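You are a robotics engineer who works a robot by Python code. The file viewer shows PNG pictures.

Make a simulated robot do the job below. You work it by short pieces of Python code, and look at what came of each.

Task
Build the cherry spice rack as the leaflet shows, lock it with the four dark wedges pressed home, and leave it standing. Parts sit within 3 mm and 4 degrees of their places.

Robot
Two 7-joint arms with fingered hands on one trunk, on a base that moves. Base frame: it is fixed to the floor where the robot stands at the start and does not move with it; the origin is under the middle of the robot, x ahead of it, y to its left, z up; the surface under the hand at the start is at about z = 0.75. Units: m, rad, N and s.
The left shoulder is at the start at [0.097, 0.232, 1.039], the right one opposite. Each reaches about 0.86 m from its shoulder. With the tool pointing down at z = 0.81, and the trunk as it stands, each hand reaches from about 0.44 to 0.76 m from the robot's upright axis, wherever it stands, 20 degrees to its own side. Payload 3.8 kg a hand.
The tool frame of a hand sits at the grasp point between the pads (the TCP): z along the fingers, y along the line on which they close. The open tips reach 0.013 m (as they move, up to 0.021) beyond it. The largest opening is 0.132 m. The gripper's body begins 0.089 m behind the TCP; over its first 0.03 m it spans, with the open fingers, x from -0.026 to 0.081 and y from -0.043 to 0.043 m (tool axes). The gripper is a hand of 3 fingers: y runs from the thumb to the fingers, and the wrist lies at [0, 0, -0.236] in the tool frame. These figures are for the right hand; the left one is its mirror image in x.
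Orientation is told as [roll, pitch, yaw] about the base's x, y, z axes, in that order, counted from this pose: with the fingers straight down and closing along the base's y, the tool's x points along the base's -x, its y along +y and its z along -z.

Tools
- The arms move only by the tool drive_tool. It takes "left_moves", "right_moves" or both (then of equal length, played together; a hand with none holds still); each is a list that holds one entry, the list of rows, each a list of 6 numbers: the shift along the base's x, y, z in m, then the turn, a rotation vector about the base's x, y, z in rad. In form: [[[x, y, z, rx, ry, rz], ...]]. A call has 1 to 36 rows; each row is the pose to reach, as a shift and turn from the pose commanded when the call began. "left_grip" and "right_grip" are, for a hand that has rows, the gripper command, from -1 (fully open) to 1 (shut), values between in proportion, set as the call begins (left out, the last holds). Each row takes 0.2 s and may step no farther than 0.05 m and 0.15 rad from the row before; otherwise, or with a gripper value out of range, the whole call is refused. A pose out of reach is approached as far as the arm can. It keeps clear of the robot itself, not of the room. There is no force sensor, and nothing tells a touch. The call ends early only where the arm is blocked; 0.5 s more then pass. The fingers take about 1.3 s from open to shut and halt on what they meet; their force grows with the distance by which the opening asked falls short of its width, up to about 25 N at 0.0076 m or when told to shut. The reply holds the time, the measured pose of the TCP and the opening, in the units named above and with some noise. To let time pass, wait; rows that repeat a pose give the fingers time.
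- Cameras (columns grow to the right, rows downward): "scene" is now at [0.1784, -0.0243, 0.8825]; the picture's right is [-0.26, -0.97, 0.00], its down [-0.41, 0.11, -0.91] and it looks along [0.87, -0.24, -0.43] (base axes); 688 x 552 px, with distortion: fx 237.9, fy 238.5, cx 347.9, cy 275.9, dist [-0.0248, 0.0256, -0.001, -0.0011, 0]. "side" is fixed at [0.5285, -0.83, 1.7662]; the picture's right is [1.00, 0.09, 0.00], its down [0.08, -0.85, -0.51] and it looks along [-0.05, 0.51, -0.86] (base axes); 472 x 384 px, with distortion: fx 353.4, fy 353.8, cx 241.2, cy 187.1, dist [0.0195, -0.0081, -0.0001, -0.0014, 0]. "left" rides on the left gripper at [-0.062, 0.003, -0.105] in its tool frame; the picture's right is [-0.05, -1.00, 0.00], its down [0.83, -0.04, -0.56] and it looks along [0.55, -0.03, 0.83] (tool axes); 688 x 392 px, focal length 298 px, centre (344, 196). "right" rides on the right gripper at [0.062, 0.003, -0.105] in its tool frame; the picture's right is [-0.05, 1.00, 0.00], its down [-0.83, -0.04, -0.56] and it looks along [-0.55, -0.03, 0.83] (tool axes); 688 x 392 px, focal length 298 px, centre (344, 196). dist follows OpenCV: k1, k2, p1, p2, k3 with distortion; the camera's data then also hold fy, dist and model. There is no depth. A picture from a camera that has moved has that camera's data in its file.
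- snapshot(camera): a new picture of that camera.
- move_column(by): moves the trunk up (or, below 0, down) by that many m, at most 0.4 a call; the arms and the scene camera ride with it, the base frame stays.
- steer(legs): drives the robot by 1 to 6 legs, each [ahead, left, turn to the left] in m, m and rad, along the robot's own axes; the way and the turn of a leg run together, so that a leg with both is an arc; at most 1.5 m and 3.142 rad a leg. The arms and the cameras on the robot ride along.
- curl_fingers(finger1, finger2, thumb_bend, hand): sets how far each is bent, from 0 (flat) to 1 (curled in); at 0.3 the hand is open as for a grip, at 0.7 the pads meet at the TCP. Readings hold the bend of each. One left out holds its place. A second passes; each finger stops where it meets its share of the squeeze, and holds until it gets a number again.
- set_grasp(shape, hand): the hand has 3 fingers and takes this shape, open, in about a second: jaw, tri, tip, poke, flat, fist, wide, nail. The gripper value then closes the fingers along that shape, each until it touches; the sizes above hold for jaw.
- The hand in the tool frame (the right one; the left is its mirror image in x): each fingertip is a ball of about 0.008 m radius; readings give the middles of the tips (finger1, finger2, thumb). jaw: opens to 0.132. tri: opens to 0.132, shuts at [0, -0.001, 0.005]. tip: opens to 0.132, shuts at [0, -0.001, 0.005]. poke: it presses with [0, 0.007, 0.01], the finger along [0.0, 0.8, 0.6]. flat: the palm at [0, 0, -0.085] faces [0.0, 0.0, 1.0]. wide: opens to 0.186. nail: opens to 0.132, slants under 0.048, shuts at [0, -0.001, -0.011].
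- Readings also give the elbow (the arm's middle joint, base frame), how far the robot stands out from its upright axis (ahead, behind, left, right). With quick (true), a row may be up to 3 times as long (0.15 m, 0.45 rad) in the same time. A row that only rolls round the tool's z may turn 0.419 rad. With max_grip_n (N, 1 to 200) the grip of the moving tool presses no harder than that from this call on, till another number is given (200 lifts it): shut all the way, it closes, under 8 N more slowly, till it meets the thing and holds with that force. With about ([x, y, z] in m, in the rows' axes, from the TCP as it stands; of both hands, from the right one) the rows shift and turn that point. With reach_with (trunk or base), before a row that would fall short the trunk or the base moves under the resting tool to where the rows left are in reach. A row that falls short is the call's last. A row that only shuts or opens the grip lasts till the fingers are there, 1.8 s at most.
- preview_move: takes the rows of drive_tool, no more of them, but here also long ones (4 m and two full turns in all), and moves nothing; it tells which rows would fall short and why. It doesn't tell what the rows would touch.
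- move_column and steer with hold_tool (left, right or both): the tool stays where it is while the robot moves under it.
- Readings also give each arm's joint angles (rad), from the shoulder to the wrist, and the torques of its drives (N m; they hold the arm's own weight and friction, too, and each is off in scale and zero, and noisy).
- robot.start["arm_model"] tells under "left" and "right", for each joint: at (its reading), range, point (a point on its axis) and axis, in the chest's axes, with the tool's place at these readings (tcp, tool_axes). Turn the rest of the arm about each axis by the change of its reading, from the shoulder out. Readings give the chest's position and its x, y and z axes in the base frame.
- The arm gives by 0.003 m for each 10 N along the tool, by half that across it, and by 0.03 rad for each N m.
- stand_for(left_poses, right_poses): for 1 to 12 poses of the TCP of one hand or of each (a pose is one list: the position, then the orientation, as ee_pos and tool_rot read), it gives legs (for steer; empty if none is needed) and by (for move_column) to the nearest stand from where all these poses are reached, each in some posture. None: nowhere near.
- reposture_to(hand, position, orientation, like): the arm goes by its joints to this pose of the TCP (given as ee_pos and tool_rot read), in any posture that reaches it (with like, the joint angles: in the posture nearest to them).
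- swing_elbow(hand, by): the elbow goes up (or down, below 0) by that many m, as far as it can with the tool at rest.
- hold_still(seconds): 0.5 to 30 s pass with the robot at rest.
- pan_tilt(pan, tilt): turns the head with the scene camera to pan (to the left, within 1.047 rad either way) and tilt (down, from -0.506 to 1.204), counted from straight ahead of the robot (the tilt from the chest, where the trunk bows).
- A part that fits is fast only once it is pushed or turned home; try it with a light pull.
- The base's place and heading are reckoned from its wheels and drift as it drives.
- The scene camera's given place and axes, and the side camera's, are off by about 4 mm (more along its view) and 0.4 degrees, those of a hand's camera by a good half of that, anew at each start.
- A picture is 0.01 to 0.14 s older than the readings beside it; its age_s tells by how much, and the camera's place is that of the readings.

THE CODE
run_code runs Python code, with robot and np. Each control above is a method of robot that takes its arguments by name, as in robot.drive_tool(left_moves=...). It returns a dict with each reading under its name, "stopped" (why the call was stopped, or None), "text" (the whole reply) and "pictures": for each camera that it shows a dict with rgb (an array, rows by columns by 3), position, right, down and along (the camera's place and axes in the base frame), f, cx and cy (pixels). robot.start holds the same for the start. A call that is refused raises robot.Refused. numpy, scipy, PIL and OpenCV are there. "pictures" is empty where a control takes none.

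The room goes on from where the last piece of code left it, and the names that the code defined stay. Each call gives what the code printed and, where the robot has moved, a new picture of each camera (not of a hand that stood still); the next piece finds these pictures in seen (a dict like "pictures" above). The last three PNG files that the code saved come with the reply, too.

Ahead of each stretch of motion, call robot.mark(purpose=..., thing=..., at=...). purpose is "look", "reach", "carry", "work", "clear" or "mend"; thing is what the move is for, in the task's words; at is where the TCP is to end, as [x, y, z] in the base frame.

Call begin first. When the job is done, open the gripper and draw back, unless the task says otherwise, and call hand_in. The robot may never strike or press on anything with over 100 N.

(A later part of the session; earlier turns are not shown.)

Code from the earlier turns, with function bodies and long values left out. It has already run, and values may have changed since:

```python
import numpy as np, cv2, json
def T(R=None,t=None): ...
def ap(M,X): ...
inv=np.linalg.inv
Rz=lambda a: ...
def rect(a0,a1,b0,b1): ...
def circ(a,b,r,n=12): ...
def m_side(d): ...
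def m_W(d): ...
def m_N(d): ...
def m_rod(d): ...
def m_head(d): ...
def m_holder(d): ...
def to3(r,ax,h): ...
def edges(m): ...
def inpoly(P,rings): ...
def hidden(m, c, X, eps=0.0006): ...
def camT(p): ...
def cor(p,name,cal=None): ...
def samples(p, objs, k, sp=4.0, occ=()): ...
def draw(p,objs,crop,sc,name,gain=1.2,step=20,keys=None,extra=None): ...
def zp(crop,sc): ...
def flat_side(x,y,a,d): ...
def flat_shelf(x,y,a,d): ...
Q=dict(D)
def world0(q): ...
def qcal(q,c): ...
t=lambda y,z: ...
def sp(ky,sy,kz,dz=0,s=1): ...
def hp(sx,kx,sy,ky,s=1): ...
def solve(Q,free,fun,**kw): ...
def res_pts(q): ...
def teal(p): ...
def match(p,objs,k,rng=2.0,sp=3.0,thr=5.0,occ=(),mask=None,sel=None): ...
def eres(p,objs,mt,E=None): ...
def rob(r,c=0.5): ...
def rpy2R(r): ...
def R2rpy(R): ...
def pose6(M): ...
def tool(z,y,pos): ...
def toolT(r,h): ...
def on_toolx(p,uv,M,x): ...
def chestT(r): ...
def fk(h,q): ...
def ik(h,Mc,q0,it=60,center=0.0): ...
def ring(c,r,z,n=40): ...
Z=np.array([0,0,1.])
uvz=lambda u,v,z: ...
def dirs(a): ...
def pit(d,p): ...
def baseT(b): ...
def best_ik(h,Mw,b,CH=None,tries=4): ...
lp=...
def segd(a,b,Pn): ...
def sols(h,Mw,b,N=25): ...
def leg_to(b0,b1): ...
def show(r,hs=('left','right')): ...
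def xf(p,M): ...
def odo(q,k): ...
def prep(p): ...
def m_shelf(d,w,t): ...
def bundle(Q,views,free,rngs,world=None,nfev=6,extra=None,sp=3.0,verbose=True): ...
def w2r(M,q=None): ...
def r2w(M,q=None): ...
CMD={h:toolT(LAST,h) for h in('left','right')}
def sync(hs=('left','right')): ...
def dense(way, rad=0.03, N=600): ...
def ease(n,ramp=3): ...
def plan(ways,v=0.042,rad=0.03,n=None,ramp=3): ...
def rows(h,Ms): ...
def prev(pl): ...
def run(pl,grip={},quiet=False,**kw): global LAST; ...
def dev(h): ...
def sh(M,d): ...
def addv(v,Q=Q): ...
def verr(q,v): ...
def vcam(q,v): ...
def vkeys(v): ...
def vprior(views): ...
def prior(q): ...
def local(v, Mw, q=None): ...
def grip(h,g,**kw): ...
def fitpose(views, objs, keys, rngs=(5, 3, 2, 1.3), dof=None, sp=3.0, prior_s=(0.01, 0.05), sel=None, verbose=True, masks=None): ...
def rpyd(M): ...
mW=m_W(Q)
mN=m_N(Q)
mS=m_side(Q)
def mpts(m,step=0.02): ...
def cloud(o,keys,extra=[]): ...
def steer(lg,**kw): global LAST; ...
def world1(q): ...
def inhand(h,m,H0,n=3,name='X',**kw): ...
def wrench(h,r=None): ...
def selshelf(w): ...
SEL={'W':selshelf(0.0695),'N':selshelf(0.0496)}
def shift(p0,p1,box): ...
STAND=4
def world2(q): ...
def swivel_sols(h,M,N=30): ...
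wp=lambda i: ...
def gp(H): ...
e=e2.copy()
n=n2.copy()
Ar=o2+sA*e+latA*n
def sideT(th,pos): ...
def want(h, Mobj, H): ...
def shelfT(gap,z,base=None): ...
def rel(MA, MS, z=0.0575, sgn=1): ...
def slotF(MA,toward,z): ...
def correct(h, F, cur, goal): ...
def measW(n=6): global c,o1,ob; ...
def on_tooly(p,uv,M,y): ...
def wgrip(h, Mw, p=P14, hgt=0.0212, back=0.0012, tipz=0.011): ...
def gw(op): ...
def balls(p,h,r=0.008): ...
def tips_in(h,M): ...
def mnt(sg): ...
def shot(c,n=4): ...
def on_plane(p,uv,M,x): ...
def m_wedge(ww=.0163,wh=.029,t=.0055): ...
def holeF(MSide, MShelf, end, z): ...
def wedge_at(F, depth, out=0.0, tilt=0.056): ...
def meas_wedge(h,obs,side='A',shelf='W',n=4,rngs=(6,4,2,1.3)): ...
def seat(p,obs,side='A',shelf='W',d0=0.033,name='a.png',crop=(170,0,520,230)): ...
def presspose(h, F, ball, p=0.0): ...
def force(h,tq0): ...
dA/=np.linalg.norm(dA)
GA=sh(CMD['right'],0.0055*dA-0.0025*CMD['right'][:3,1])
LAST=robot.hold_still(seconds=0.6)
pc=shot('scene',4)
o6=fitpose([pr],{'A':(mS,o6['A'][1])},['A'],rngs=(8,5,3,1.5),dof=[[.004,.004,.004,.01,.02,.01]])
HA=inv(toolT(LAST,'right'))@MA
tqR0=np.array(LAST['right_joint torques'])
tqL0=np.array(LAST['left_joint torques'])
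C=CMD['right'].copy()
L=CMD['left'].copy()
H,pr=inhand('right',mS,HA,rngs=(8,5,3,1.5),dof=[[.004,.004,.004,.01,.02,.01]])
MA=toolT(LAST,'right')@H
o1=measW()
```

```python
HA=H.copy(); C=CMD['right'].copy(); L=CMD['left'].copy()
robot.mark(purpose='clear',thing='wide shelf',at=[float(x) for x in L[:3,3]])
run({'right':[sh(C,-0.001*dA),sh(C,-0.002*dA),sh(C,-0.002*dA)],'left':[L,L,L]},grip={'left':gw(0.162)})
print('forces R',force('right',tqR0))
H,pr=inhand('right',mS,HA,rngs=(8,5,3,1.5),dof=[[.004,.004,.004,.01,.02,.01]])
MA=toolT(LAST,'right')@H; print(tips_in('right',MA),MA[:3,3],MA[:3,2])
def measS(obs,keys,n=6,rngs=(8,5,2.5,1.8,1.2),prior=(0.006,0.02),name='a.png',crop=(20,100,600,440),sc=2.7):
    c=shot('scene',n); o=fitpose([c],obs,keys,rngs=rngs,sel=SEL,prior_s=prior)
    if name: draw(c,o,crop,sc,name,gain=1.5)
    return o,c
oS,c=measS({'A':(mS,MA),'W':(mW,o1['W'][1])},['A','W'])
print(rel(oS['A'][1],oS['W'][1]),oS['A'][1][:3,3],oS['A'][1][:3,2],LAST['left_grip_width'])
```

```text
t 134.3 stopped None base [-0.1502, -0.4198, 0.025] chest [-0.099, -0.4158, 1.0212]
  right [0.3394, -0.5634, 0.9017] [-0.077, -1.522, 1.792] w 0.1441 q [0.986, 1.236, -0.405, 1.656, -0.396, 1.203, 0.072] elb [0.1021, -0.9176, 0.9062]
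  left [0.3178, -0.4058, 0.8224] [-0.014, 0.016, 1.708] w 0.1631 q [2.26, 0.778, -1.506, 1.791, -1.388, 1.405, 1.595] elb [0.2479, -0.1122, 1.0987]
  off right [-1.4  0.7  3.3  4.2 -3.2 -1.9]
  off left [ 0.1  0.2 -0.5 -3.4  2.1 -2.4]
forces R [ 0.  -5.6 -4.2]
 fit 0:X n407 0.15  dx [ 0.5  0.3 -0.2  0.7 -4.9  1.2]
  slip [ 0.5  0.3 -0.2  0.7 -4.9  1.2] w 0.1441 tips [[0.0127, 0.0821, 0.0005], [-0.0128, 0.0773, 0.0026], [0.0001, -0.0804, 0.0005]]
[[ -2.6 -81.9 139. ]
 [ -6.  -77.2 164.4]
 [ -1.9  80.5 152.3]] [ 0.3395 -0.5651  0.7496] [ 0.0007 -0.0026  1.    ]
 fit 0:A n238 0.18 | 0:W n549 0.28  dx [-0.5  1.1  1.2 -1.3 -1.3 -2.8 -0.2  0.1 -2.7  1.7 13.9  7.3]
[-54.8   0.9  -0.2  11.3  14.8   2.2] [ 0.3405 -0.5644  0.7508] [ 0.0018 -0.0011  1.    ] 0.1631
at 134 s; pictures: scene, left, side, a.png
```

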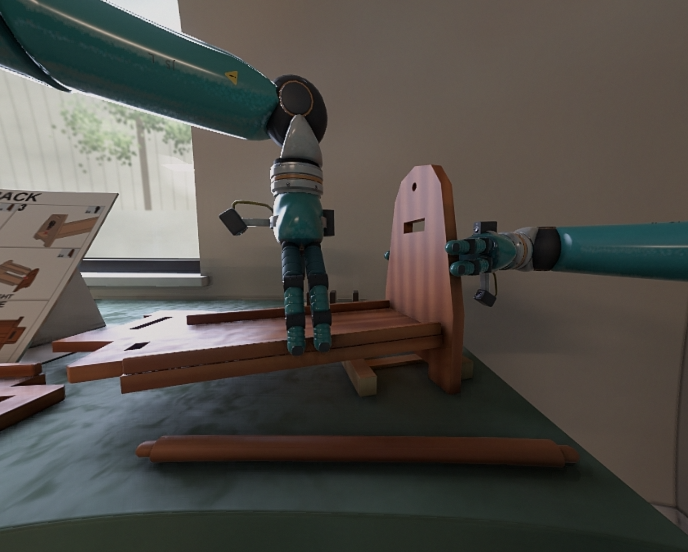

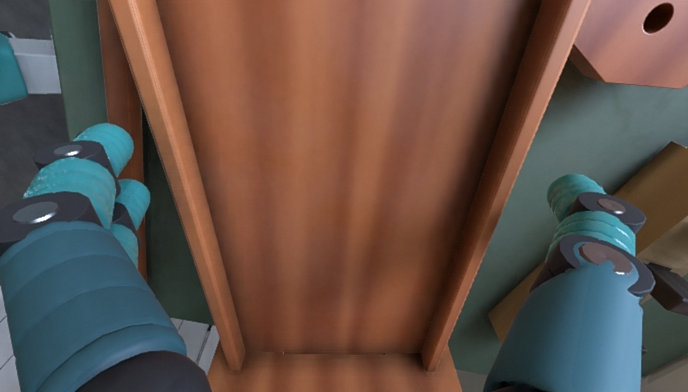

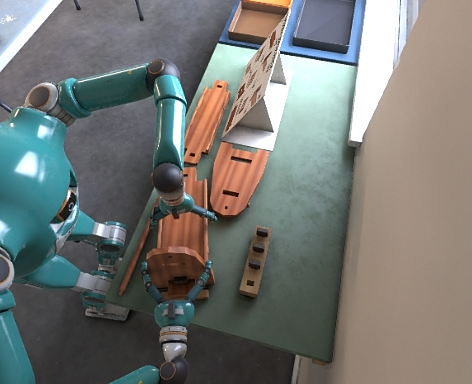

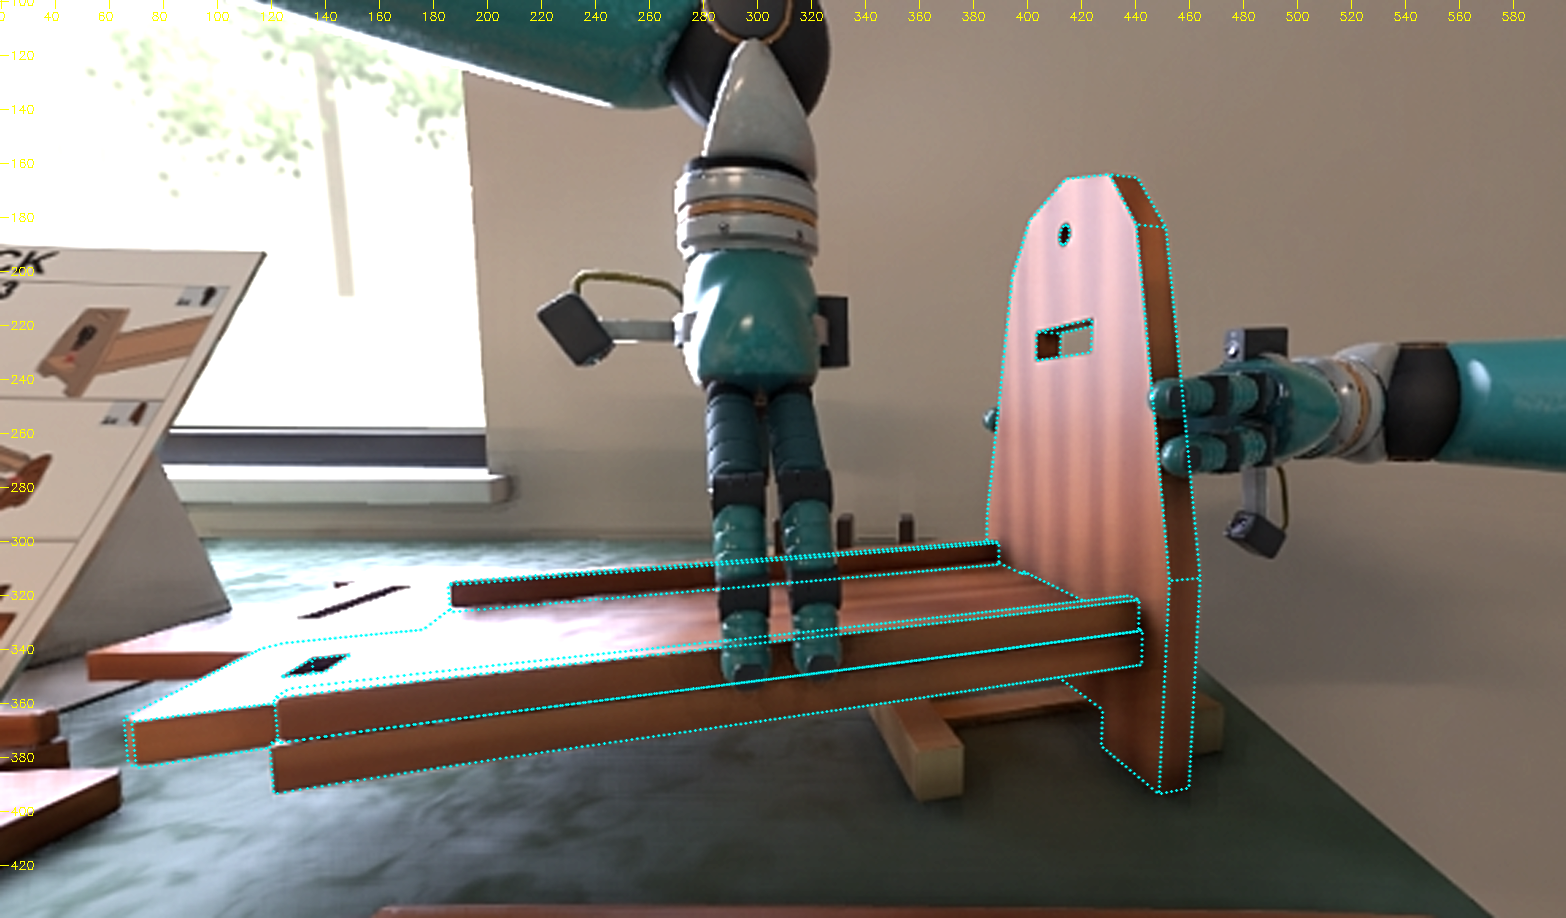

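```python
MW=oS['W'][1].copy(); MA=oS['A'][1].copy()
Wd={k:(m,w2r(M)) for k,(m,M) in world2(Q).items() if k not in ('S2','w3')}
Wd['A']=(mS,MA); Wd['W']=(mW,MW)
ps=shot('side',5); draw(ps,Wd,(90,40,330,330),4.2,'a.png',gain=1.3)
MN=Wd['N'][1]; print(MN.round(4)); print(Wd['rod'][1].round(4)); print(Wd['S1'][1].round(4))
eN=MN[:3,0]*np.sign(MN[:3,0]@e); nN=np.cross(eN,Z)
GN=tool(-Z,-nN,np.r_[MN[:2,3],Q['zt']+0.0205]); PN=sh(GN,0.055*Z)
print(pose6(GN),pose6(CMD['left']))
L=CMD['left']
pl=plan({'left':[sh(L,0.05*Z),sh(L,0.075*Z+0.08*e),sh(PN,0.03*Z-0.06*e),PN]},v=0.045,rad=0.04); prev(pl)
r=robot.preview_move(left_moves=rows('left',[PN,GN,sh(GN,0.1*Z),tool(-Z,-n,Ar+0.22*e+0.21*Z),tool(-Z,-n,Ar+0.157*e+0.21*Z)])); print(r['text'])
```

```text
[[ 0.1596 -0.9872  0.      0.319 ]
 [ 0.9872  0.1596  0.      0.0481]
 [ 0.      0.      1.      0.7583]
 [ 0.      0.      0.      1.    ]]
[[ 0.1446 -0.9895  0.      0.1883]
 [ 0.9895  0.1446  0.     -0.4513]
 [ 0.      0.      1.      0.7588]
 [ 0.      0.      0.      1.    ]]
[[ 0.     -0.9866 -0.1634  0.473 ]
 [ 0.      0.1634 -0.9866 -0.0865]
 [ 1.      0.      0.      0.7803]
 [ 0.      0.      0.      1.    ]]
[0.3190255385940662, 0.04811664729754359, 0.7712514426539013, 0.0, 0.0, 1.4105459326810454] [0.3176927794559582, -0.4059665904577042, 0.8229385775477559, -0.01655521214628064, 0.01290094205206338, 1.7103592129836085]
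15 rows: every row is in reach
left fingertips at the last pose, as now bent (base frame): [[0.234, 0.074, 0.831], [0.23, 0.05, 0.832], [0.409, 0.034, 0.833]]
every row is in reach
left fingertips at the last pose, as now bent (base frame): [[0.228, -0.405, 0.965], [0.231, -0.429, 0.966], [0.408, -0.393, 0.967]]
at 134 s; pictures: scene, side, a.png
```

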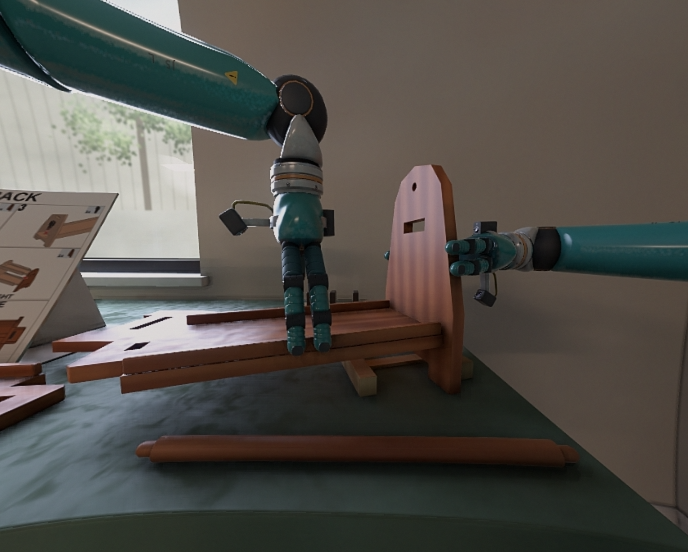

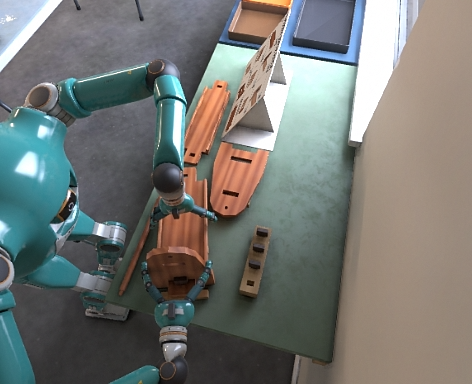

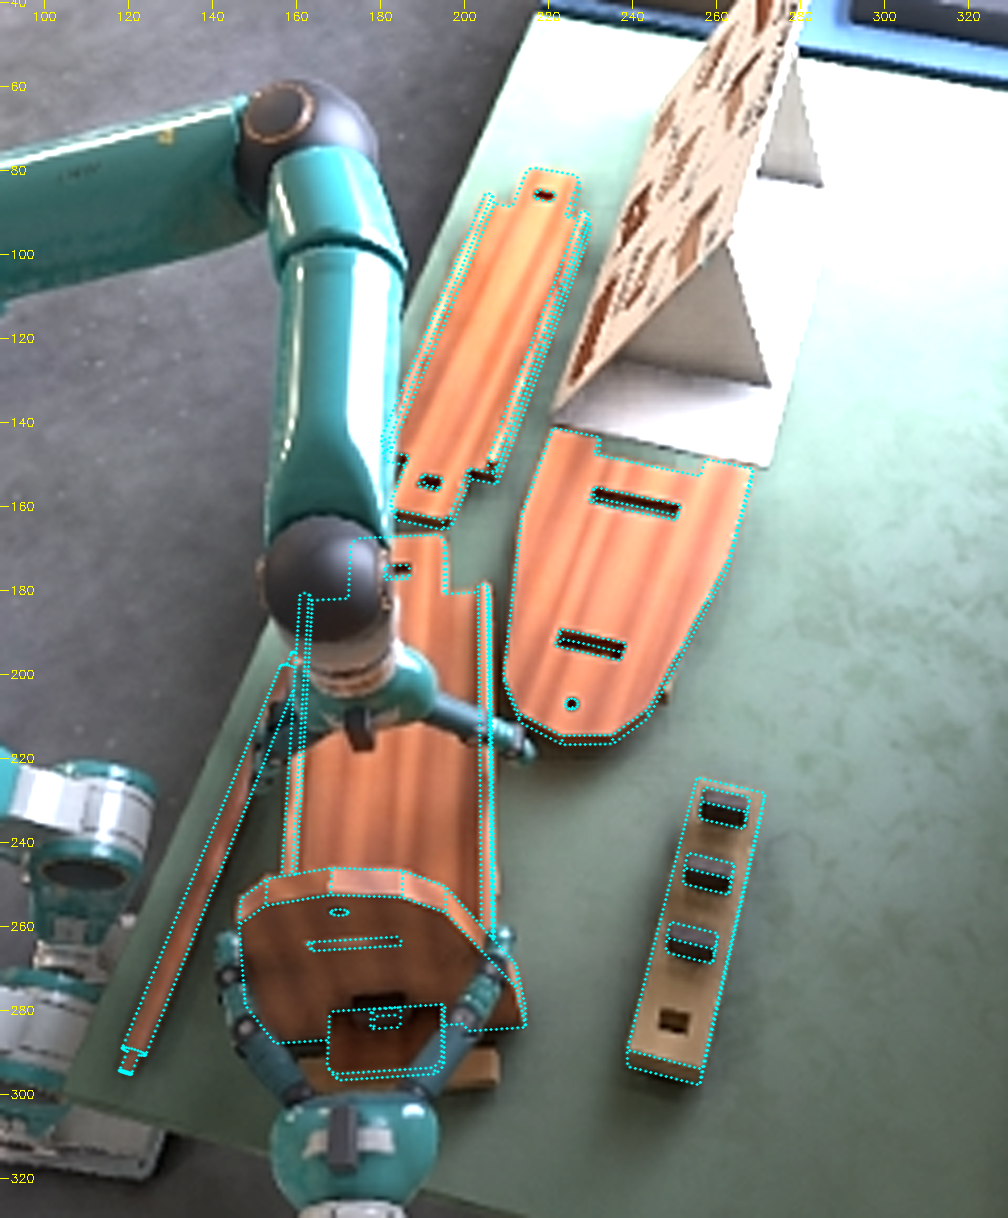

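```python
L=CMD['left'].copy()
keep=CMD['left'].copy(); CMD['left']=sh(L,0.025*Z)
pl=plan({'left':[sh(L,0.055*Z+0.01*e),sh(L,0.07*Z+0.10*e),sh(PN,0.03*Z-0.06*e),PN]},v=0.045,rad=0.04,ramp=2)
pl['left']=[CMD['left'].copy()]+pl['left']; CMD['left']=keep
print([np.round(M[:3,3],3) for M in pl['left']][:5],len(pl['left']))
robot.mark(purpose='reach',thing='narrow shelf',at=[float(x) for x in GN[:3,3]])
run(pl,grip={'left':gw(0.116)})
print(LAST['left_fingertips'],dev('right'),LAST['right_grip_width'])
pL=shot('left',4)
oN=fitpose([pL],{'N':(mN,MN)},['N'],rngs=(8,5,3,1.5),dof=[[.004,.004,.002,.003,.003,.02]],sel=SEL)
draw(pL,oN,(0,0,688,392),2.2,'a.png',gain=1.2)
print(tips_in('left',oN['N'][1]))
```

```text
[array([ 0.318, -0.406,  0.848]), array([ 0.317, -0.401,  0.862]), array([ 0.314, -0.377,  0.878]), array([ 0.308, -0.336,  0.888]), array([ 0.306, -0.293,  0.89 ])] 14
t 137.7 stopped None base [-0.1502, -0.4198, 0.025] chest [-0.099, -0.4158, 1.0212]
  left [0.3186, 0.0489, 0.8259] [0.001, -0.001, 1.413] w 0.1157 q [1.934, 1.813, -1.456, 1.754, -1.351, 1.431, 0.19] elb [0.0316, 0.1195, 1.1]
  off left [-0.4  0.8 -0.4  1.1  0.8  2.5]
[[-0.0122, 0.0662, 0.0053], [0.0121, 0.0662, 0.0043], [-0.0005, -0.0668, 0.0051]] [-1.4  0.4  3.3  4.2 -3.2 -1.9] 0.1434
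 fit 0:N n422 0.15  dx [-0.1 -0.9 -0.3  0.1  0.4  1.3]
[[ 12.9  67.7  62.7]
 [-11.4  67.6  63.7]
 [  1.4 -65.4  62.8]]
at 138 s; pictures: scene, left, side, a.png
```

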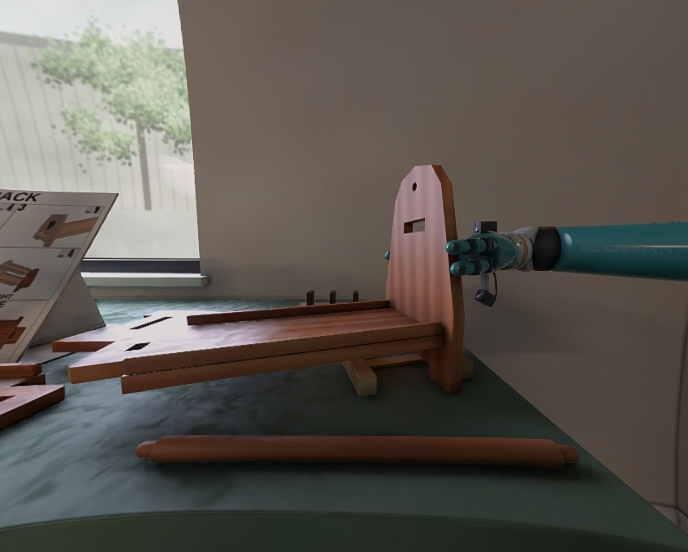

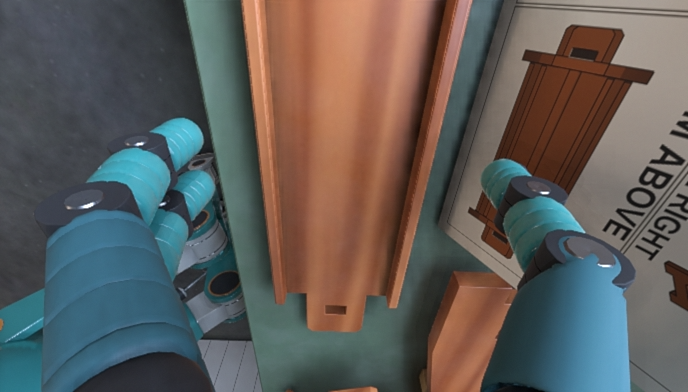

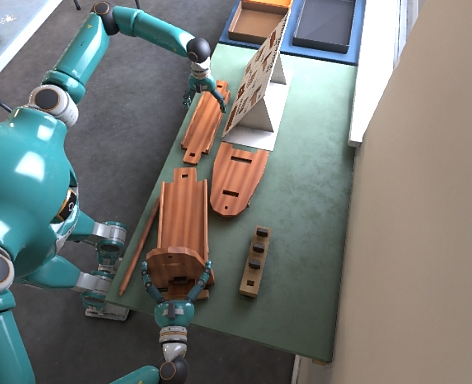

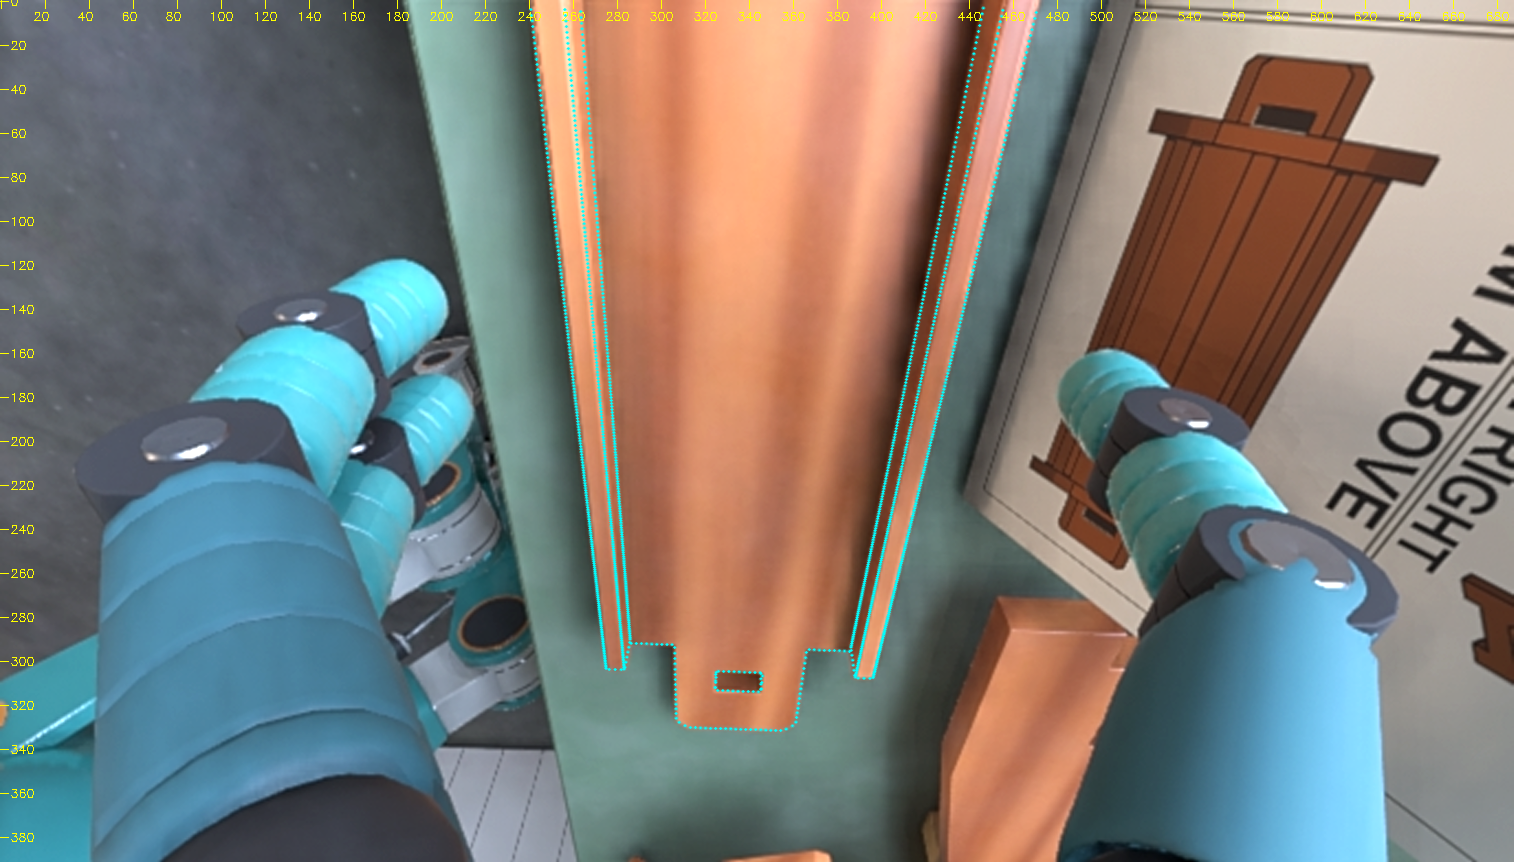

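```python
MN=oN['N'][1].copy()
GN=sh(CMD['left'],MN[:3,:3]@np.array([-0.001,-0.0011,-0.0545]))
run(plan({'left':[GN]},n=4,ramp=2),grip={'left':gw(0.112)},quiet=True); print(tips_in('left',MN))
grip('left',1)
LAST=robot.hold_still(seconds=0.6); print(LAST['left_grip_width'],tips_in('left',MN),dev('left'))
HN=inv(toolT(LAST,'left'))@MN
HN,pL=inhand('left',mN,HN,name='N',rngs=(5,3,1.5),dof=[[.003,.003,.002,.01,.01,.02]],sel=SEL)
print(HN.round(4))
```

```text
[[ 11.9  62.6   8.3]
 [-11.9  63.5   8.5]
 [ -0.2 -66.2   9.9]]
t 140.0 stopped None base [-0.1502, -0.4198, 0.025] chest [-0.099, -0.4159, 1.0208]
  left [0.3201, 0.0479, 0.7719] [-0.001, -0.003, 1.413] w 0.0957 q [1.925, 1.778, -1.6, 1.765, -1.386, 1.272, 0.202] elb [0.0395, 0.1232, 1.0895]
  off left [ 0.2  1.   0.1  2.8 -1.5  2.5]
  tips [[-0.0119, 0.0551, 0.0048], [0.0121, 0.0551, 0.0043], [0.0001, -0.0573, 0.004]] [0.42, 0.41, 0.41]
0.0919 [[ 11.9  53.7   8.6]
 [-11.   53.    8.6]
 [  0.  -55.9  10.2]] [ 0.2  1.   0.1  2.6 -2.5  0.5]
 fit 0:N n448 0.10  dx [ 0.6 -1.7  0.5  0.5 -0.2 -3.8]
  slip [ 0.6 -1.7  0.5  0.5 -0.2 -3.8] w 0.0919 tips [[-0.0118, 0.0539, 0.0053], [0.0111, 0.0532, 0.0052], [0.0, -0.0557, 0.0039]]
[[-1.     -0.003  -0.0032 -0.0005]
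 [-0.003   1.     -0.0026 -0.0014]
 [ 0.0032 -0.0026 -1.      0.0134]
 [ 0.      0.      0.      1.    ]]
at 141 s; pictures: scene, left, side
```

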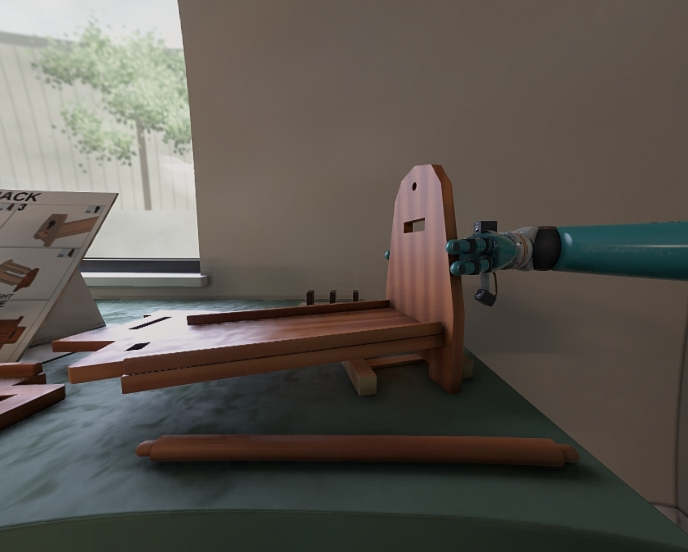

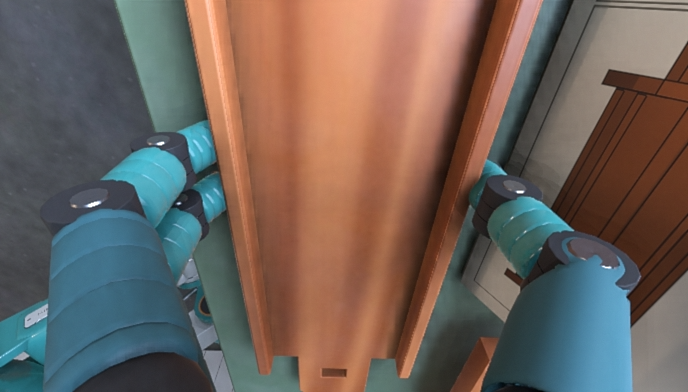

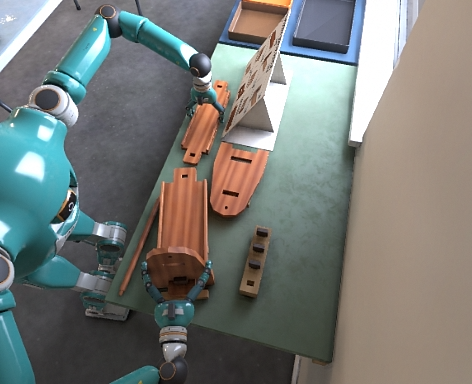

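```python
def slot_goal(MA,z,gap):
    F=slotF(MA,e,z); return F@T(np.eye(3),[0.205+gap,0,0])
def like(Mgoal,Mcur):
    # the shelf is the same end for end: take the goal frame that is nearest to the present one
    return Mgoal if Mgoal[:3,0]@Mcur[:3,0]>0 else Mgoal@T(Rz(np.pi))
GP=like(slot_goal(MA,0.1925,0.014),MN)@inv(HN)
robot.mark(purpose='carry',thing='narrow shelf',at=[float(x) for x in (like(slot_goal(MA,0.1925,-0.055),MN)@inv(HN))[:3,3]])
C=CMD['left'].copy()
run({'left':[sh(C,k*Z) for k in (0.004,0.012,0.024,0.036)]})
H1,pL=inhand('left',mN,HN,name='N',rngs=(8,5,3,1.5),dof=[[.003,.003,.003,.03,.03,.02]],sel=SEL)
print(pose6(GP))
```

```text
t 141.8 stopped None base [-0.1502, -0.4198, 0.025] chest [-0.0991, -0.4146, 1.0202]
  left [0.3207, 0.0481, 0.8089] [-0.001, -0.002, 1.413] w 0.0919 q [1.97, 1.799, -1.545, 1.759, -1.36, 1.375, 0.197] elb [0.0356, 0.1221, 1.0971]
  off left [ 0.8  1.2  1.1  1.8 -1.3  2.5]
 fit 0:N n446 0.10  dx [ 0.2 -0.1 -0.3  3.9  0.8  0.6]
  slip [ 0.2 -0.1 -0.3  3.9  0.8  0.6] w 0.0919 tips [[-0.0118, 0.0539, 0.0053], [0.0111, 0.0532, 0.0052], [0.0, -0.0557, 0.0039]]
[0.30569117065019547, -0.34142181026428736, 0.9570694703478347, -0.00099278743124942, -0.004600950323564668, 1.7239010258488359]
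at 142 s; pictures: scene, left, side
```

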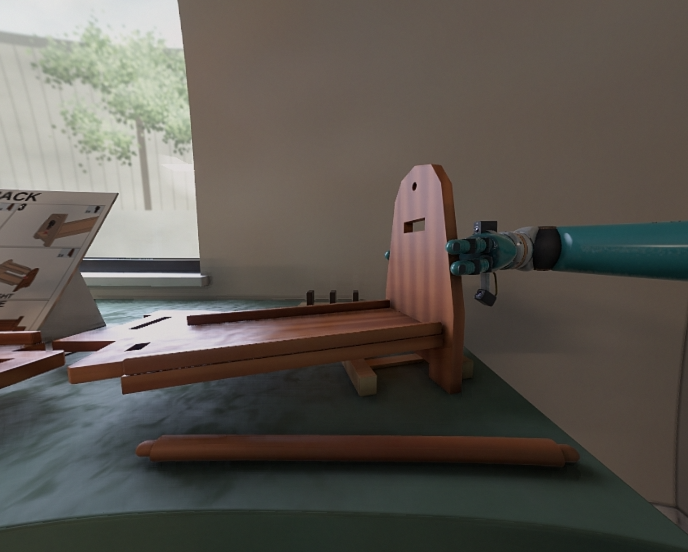

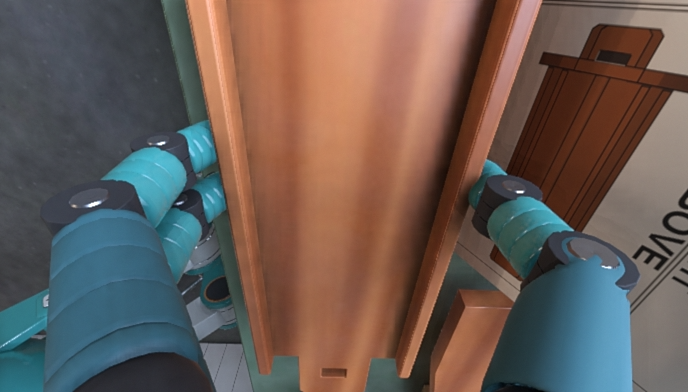

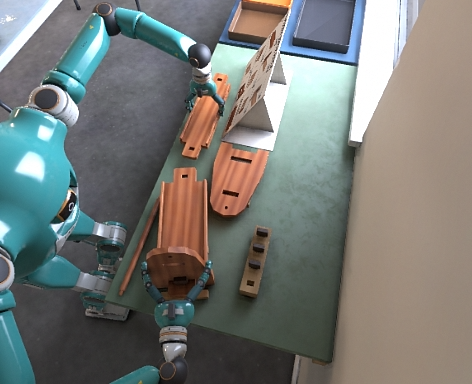

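```python
HN=H1.copy(); C=CMD['left'].copy()
GP=like(slot_goal(MA,0.1925,0.014),MN)@inv(HN)
W1=sh(C,0.075*Z-0.01*e)
W2=sh(GP,0.16*e)
pl=plan({'left':[W1,W2,GP]},v=0.027,rad=0.06); prev(pl)
# clearance of the carried shelf to the rest
tr=cloud(Wd,['A','W','S1'],extra=[ap(inv(odo(Q,STAND)),lp)])
print([int(tr.query(ap(M@HN,mpts(mN,0.01)))[0].min()*1000) for M in pl['left']])
run(pl)
H1,pL=inhand('left',mN,HN,name='N',rngs=(8,5,3,1.5),dof=[[.003,.003,.003,.03,.03,.02]],sel=SEL)
oS,c=measS({'A':(mS,MA),'W':(mW,MW),'N':(mN,toolT(LAST,'left')@H1)},['A','W','N'],prior=(0.004,0.015))
print('scene',rel(oS['A'][1],oS['N'][1],0.1925),'hand',rel(MA,toolT(LAST,'left')@H1,0.1925))
```

```text
21 rows: every row is in reach
left fingertips at the last pose, as now bent (base frame): [[0.251, -0.338, 0.953], [0.255, -0.362, 0.953], [0.362, -0.333, 0.954]]
[36, 40, 42, 44, 54, 65, 72, 74, 81, 84, 92, 99, 105, 108, 110, 105, 79, 54, 32, 19, 14]
t 146.4 stopped None base [-0.1502, -0.4198, 0.025] chest [-0.098, -0.4163, 1.0188]
  left [0.3061, -0.3406, 0.9574] [-0.005, -0.009, 1.719] w 0.0917 q [2.438, 0.997, -1.372, 1.813, -1.152, 1.656, 1.492] elb [0.2135, -0.0638, 1.1591]
  off left [ 0.5  1.   0.1  3.6  0.4 -4.3]
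 fit 0:N n385 0.18  dx [-0.1 -0.6 -0.8  1.5  6.5 -3.2]
  slip [-0.1 -0.6 -0.8  1.5  6.5 -3.2] w 0.0917 tips [[-0.0118, 0.0539, 0.0053], [0.0111, 0.0532, 0.0052], [0.0, -0.0557, 0.0039]]
 fit 0:A n232 0.17 | 0:W n593 0.29 | 0:N n688 0.22  dx [ 0.7 -0.6  0.  -1.3 -3.2  0.  -0.6  0.1 -0.7  0.4  4.1  2.2 -0.3  0.6  1.1 -6.  -7.3 -0.4]
scene [14.5  0.6 -0.5 -5.9 -7.6 -7.8] hand [14.8  0.3 -0.1  1.4  2.9 -7.5]
at 146 s; pictures: scene, left, side, a.png
```

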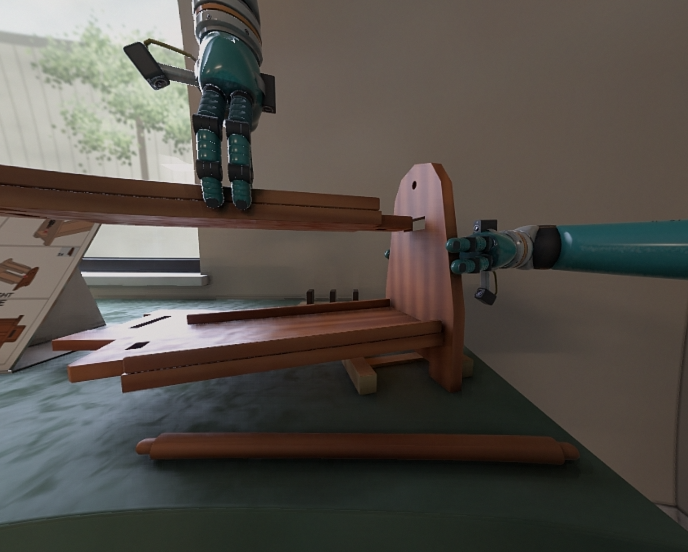

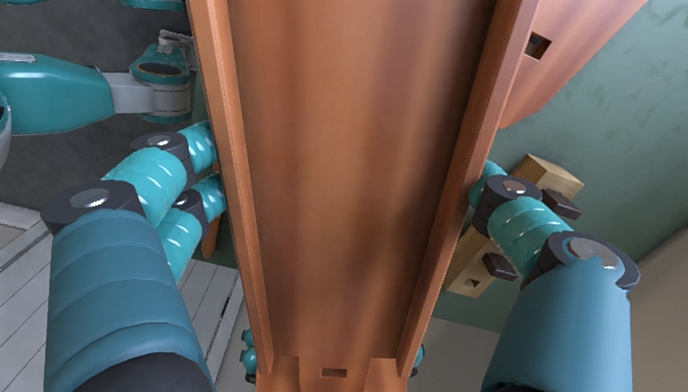

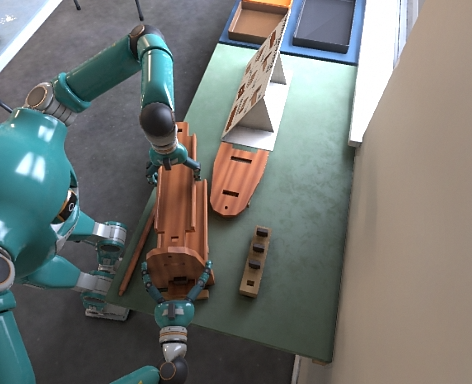

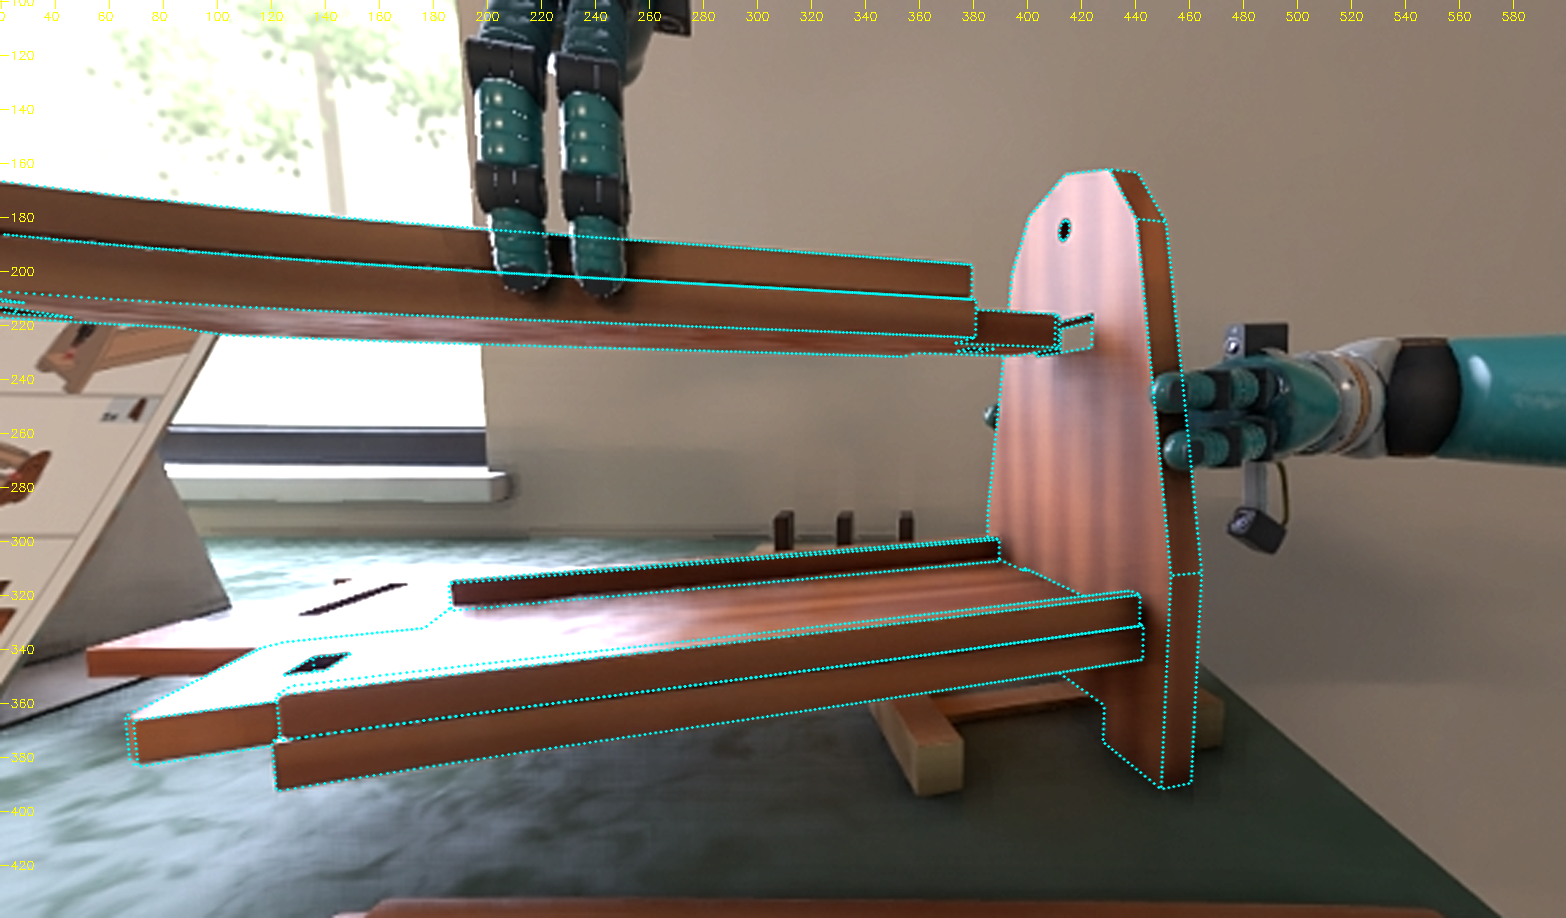

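```python
HN=H1.copy(); MA=oS['A'][1].copy(); MW=oS['W'][1].copy()
F=slotF(MA,e,0.1925)
G=correct('left',F,[14.6,0.5,-0.4,-2,-2,-7.6],[3,0,0,0,0,0])
run(plan({'left':[G]},n=3,ramp=1))
def measN(gap=None,name='a.png'):
    global oS,c
    Hh,pL=inhand('left',mN,HN,name='N',rngs=(4,2.5,1.5),dof=[[.003,.003,.003,.03,.03,.02]],sel=SEL)
    oS,c=measS({'A':(mS,MA),'W':(mW,MW),'N':(mN,toolT(LAST,'left')@Hh)},['A','W','N'],prior=(0.004,0.015),rngs=(4,2.5,1.8,1.2),crop=(340,170,480,270),sc=11,name=name)
    print('scene',rel(oS['A'][1],oS['N'][1],0.1925),'hand',rel(MA,toolT(LAST,'left')@Hh,0.1925),'A',oS['A'][1][:3,3],oS['A'][1][:3,2]); return Hh
H1=measN()
pr=shot('right',4); draw(pr,oS,(260,220,440,310),8,'b.png',gain=2,keys=['A','N'])
```

```text
t 147.3 stopped None base [-0.1502, -0.4198, 0.025] chest [-0.0981, -0.4163, 1.019]
  left [0.3066, -0.3526, 0.9574] [-0.005, -0.009, 1.727] w 0.0917 q [2.457, 0.963, -1.391, 1.792, -1.145, 1.642, 1.511] elb [0.2182, -0.0735, 1.164]
  off left [ 0.3  0.6  0.1  5.9 -1.2 -3.9]
 fit 0:N n394 0.15  dx [ 0.2 -0.  -0.  -0.9 -0.3  0.1]
  slip [ 0.2 -0.  -0.  -0.9 -0.3  0.1] w 0.0917 tips [[-0.0118, 0.0539, 0.0053], [0.0111, 0.0532, 0.0052], [0.0, -0.0557, 0.0039]]
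 fit 0:A n221 0.17 | 0:W n596 0.30 | 0:N n706 0.24  dx [ 0.  -0.1  0.  -0.   0.   0.   0.   0.   0.1  0.3 -0.4  0.3 -0.4  0.3  1.2 -5.2 -6.7  1.3]
scene [ 2.8 -0.4 -0.4 -6.1 -7.3  1.9] hand [ 3.2 -0.4 -0.2 -0.8 -0.6  0.6] A [ 0.34   -0.5652  0.7509] [0.0027 0.0022 1.    ]
at 147 s; pictures: scene, left, side, a.png, b.png
```

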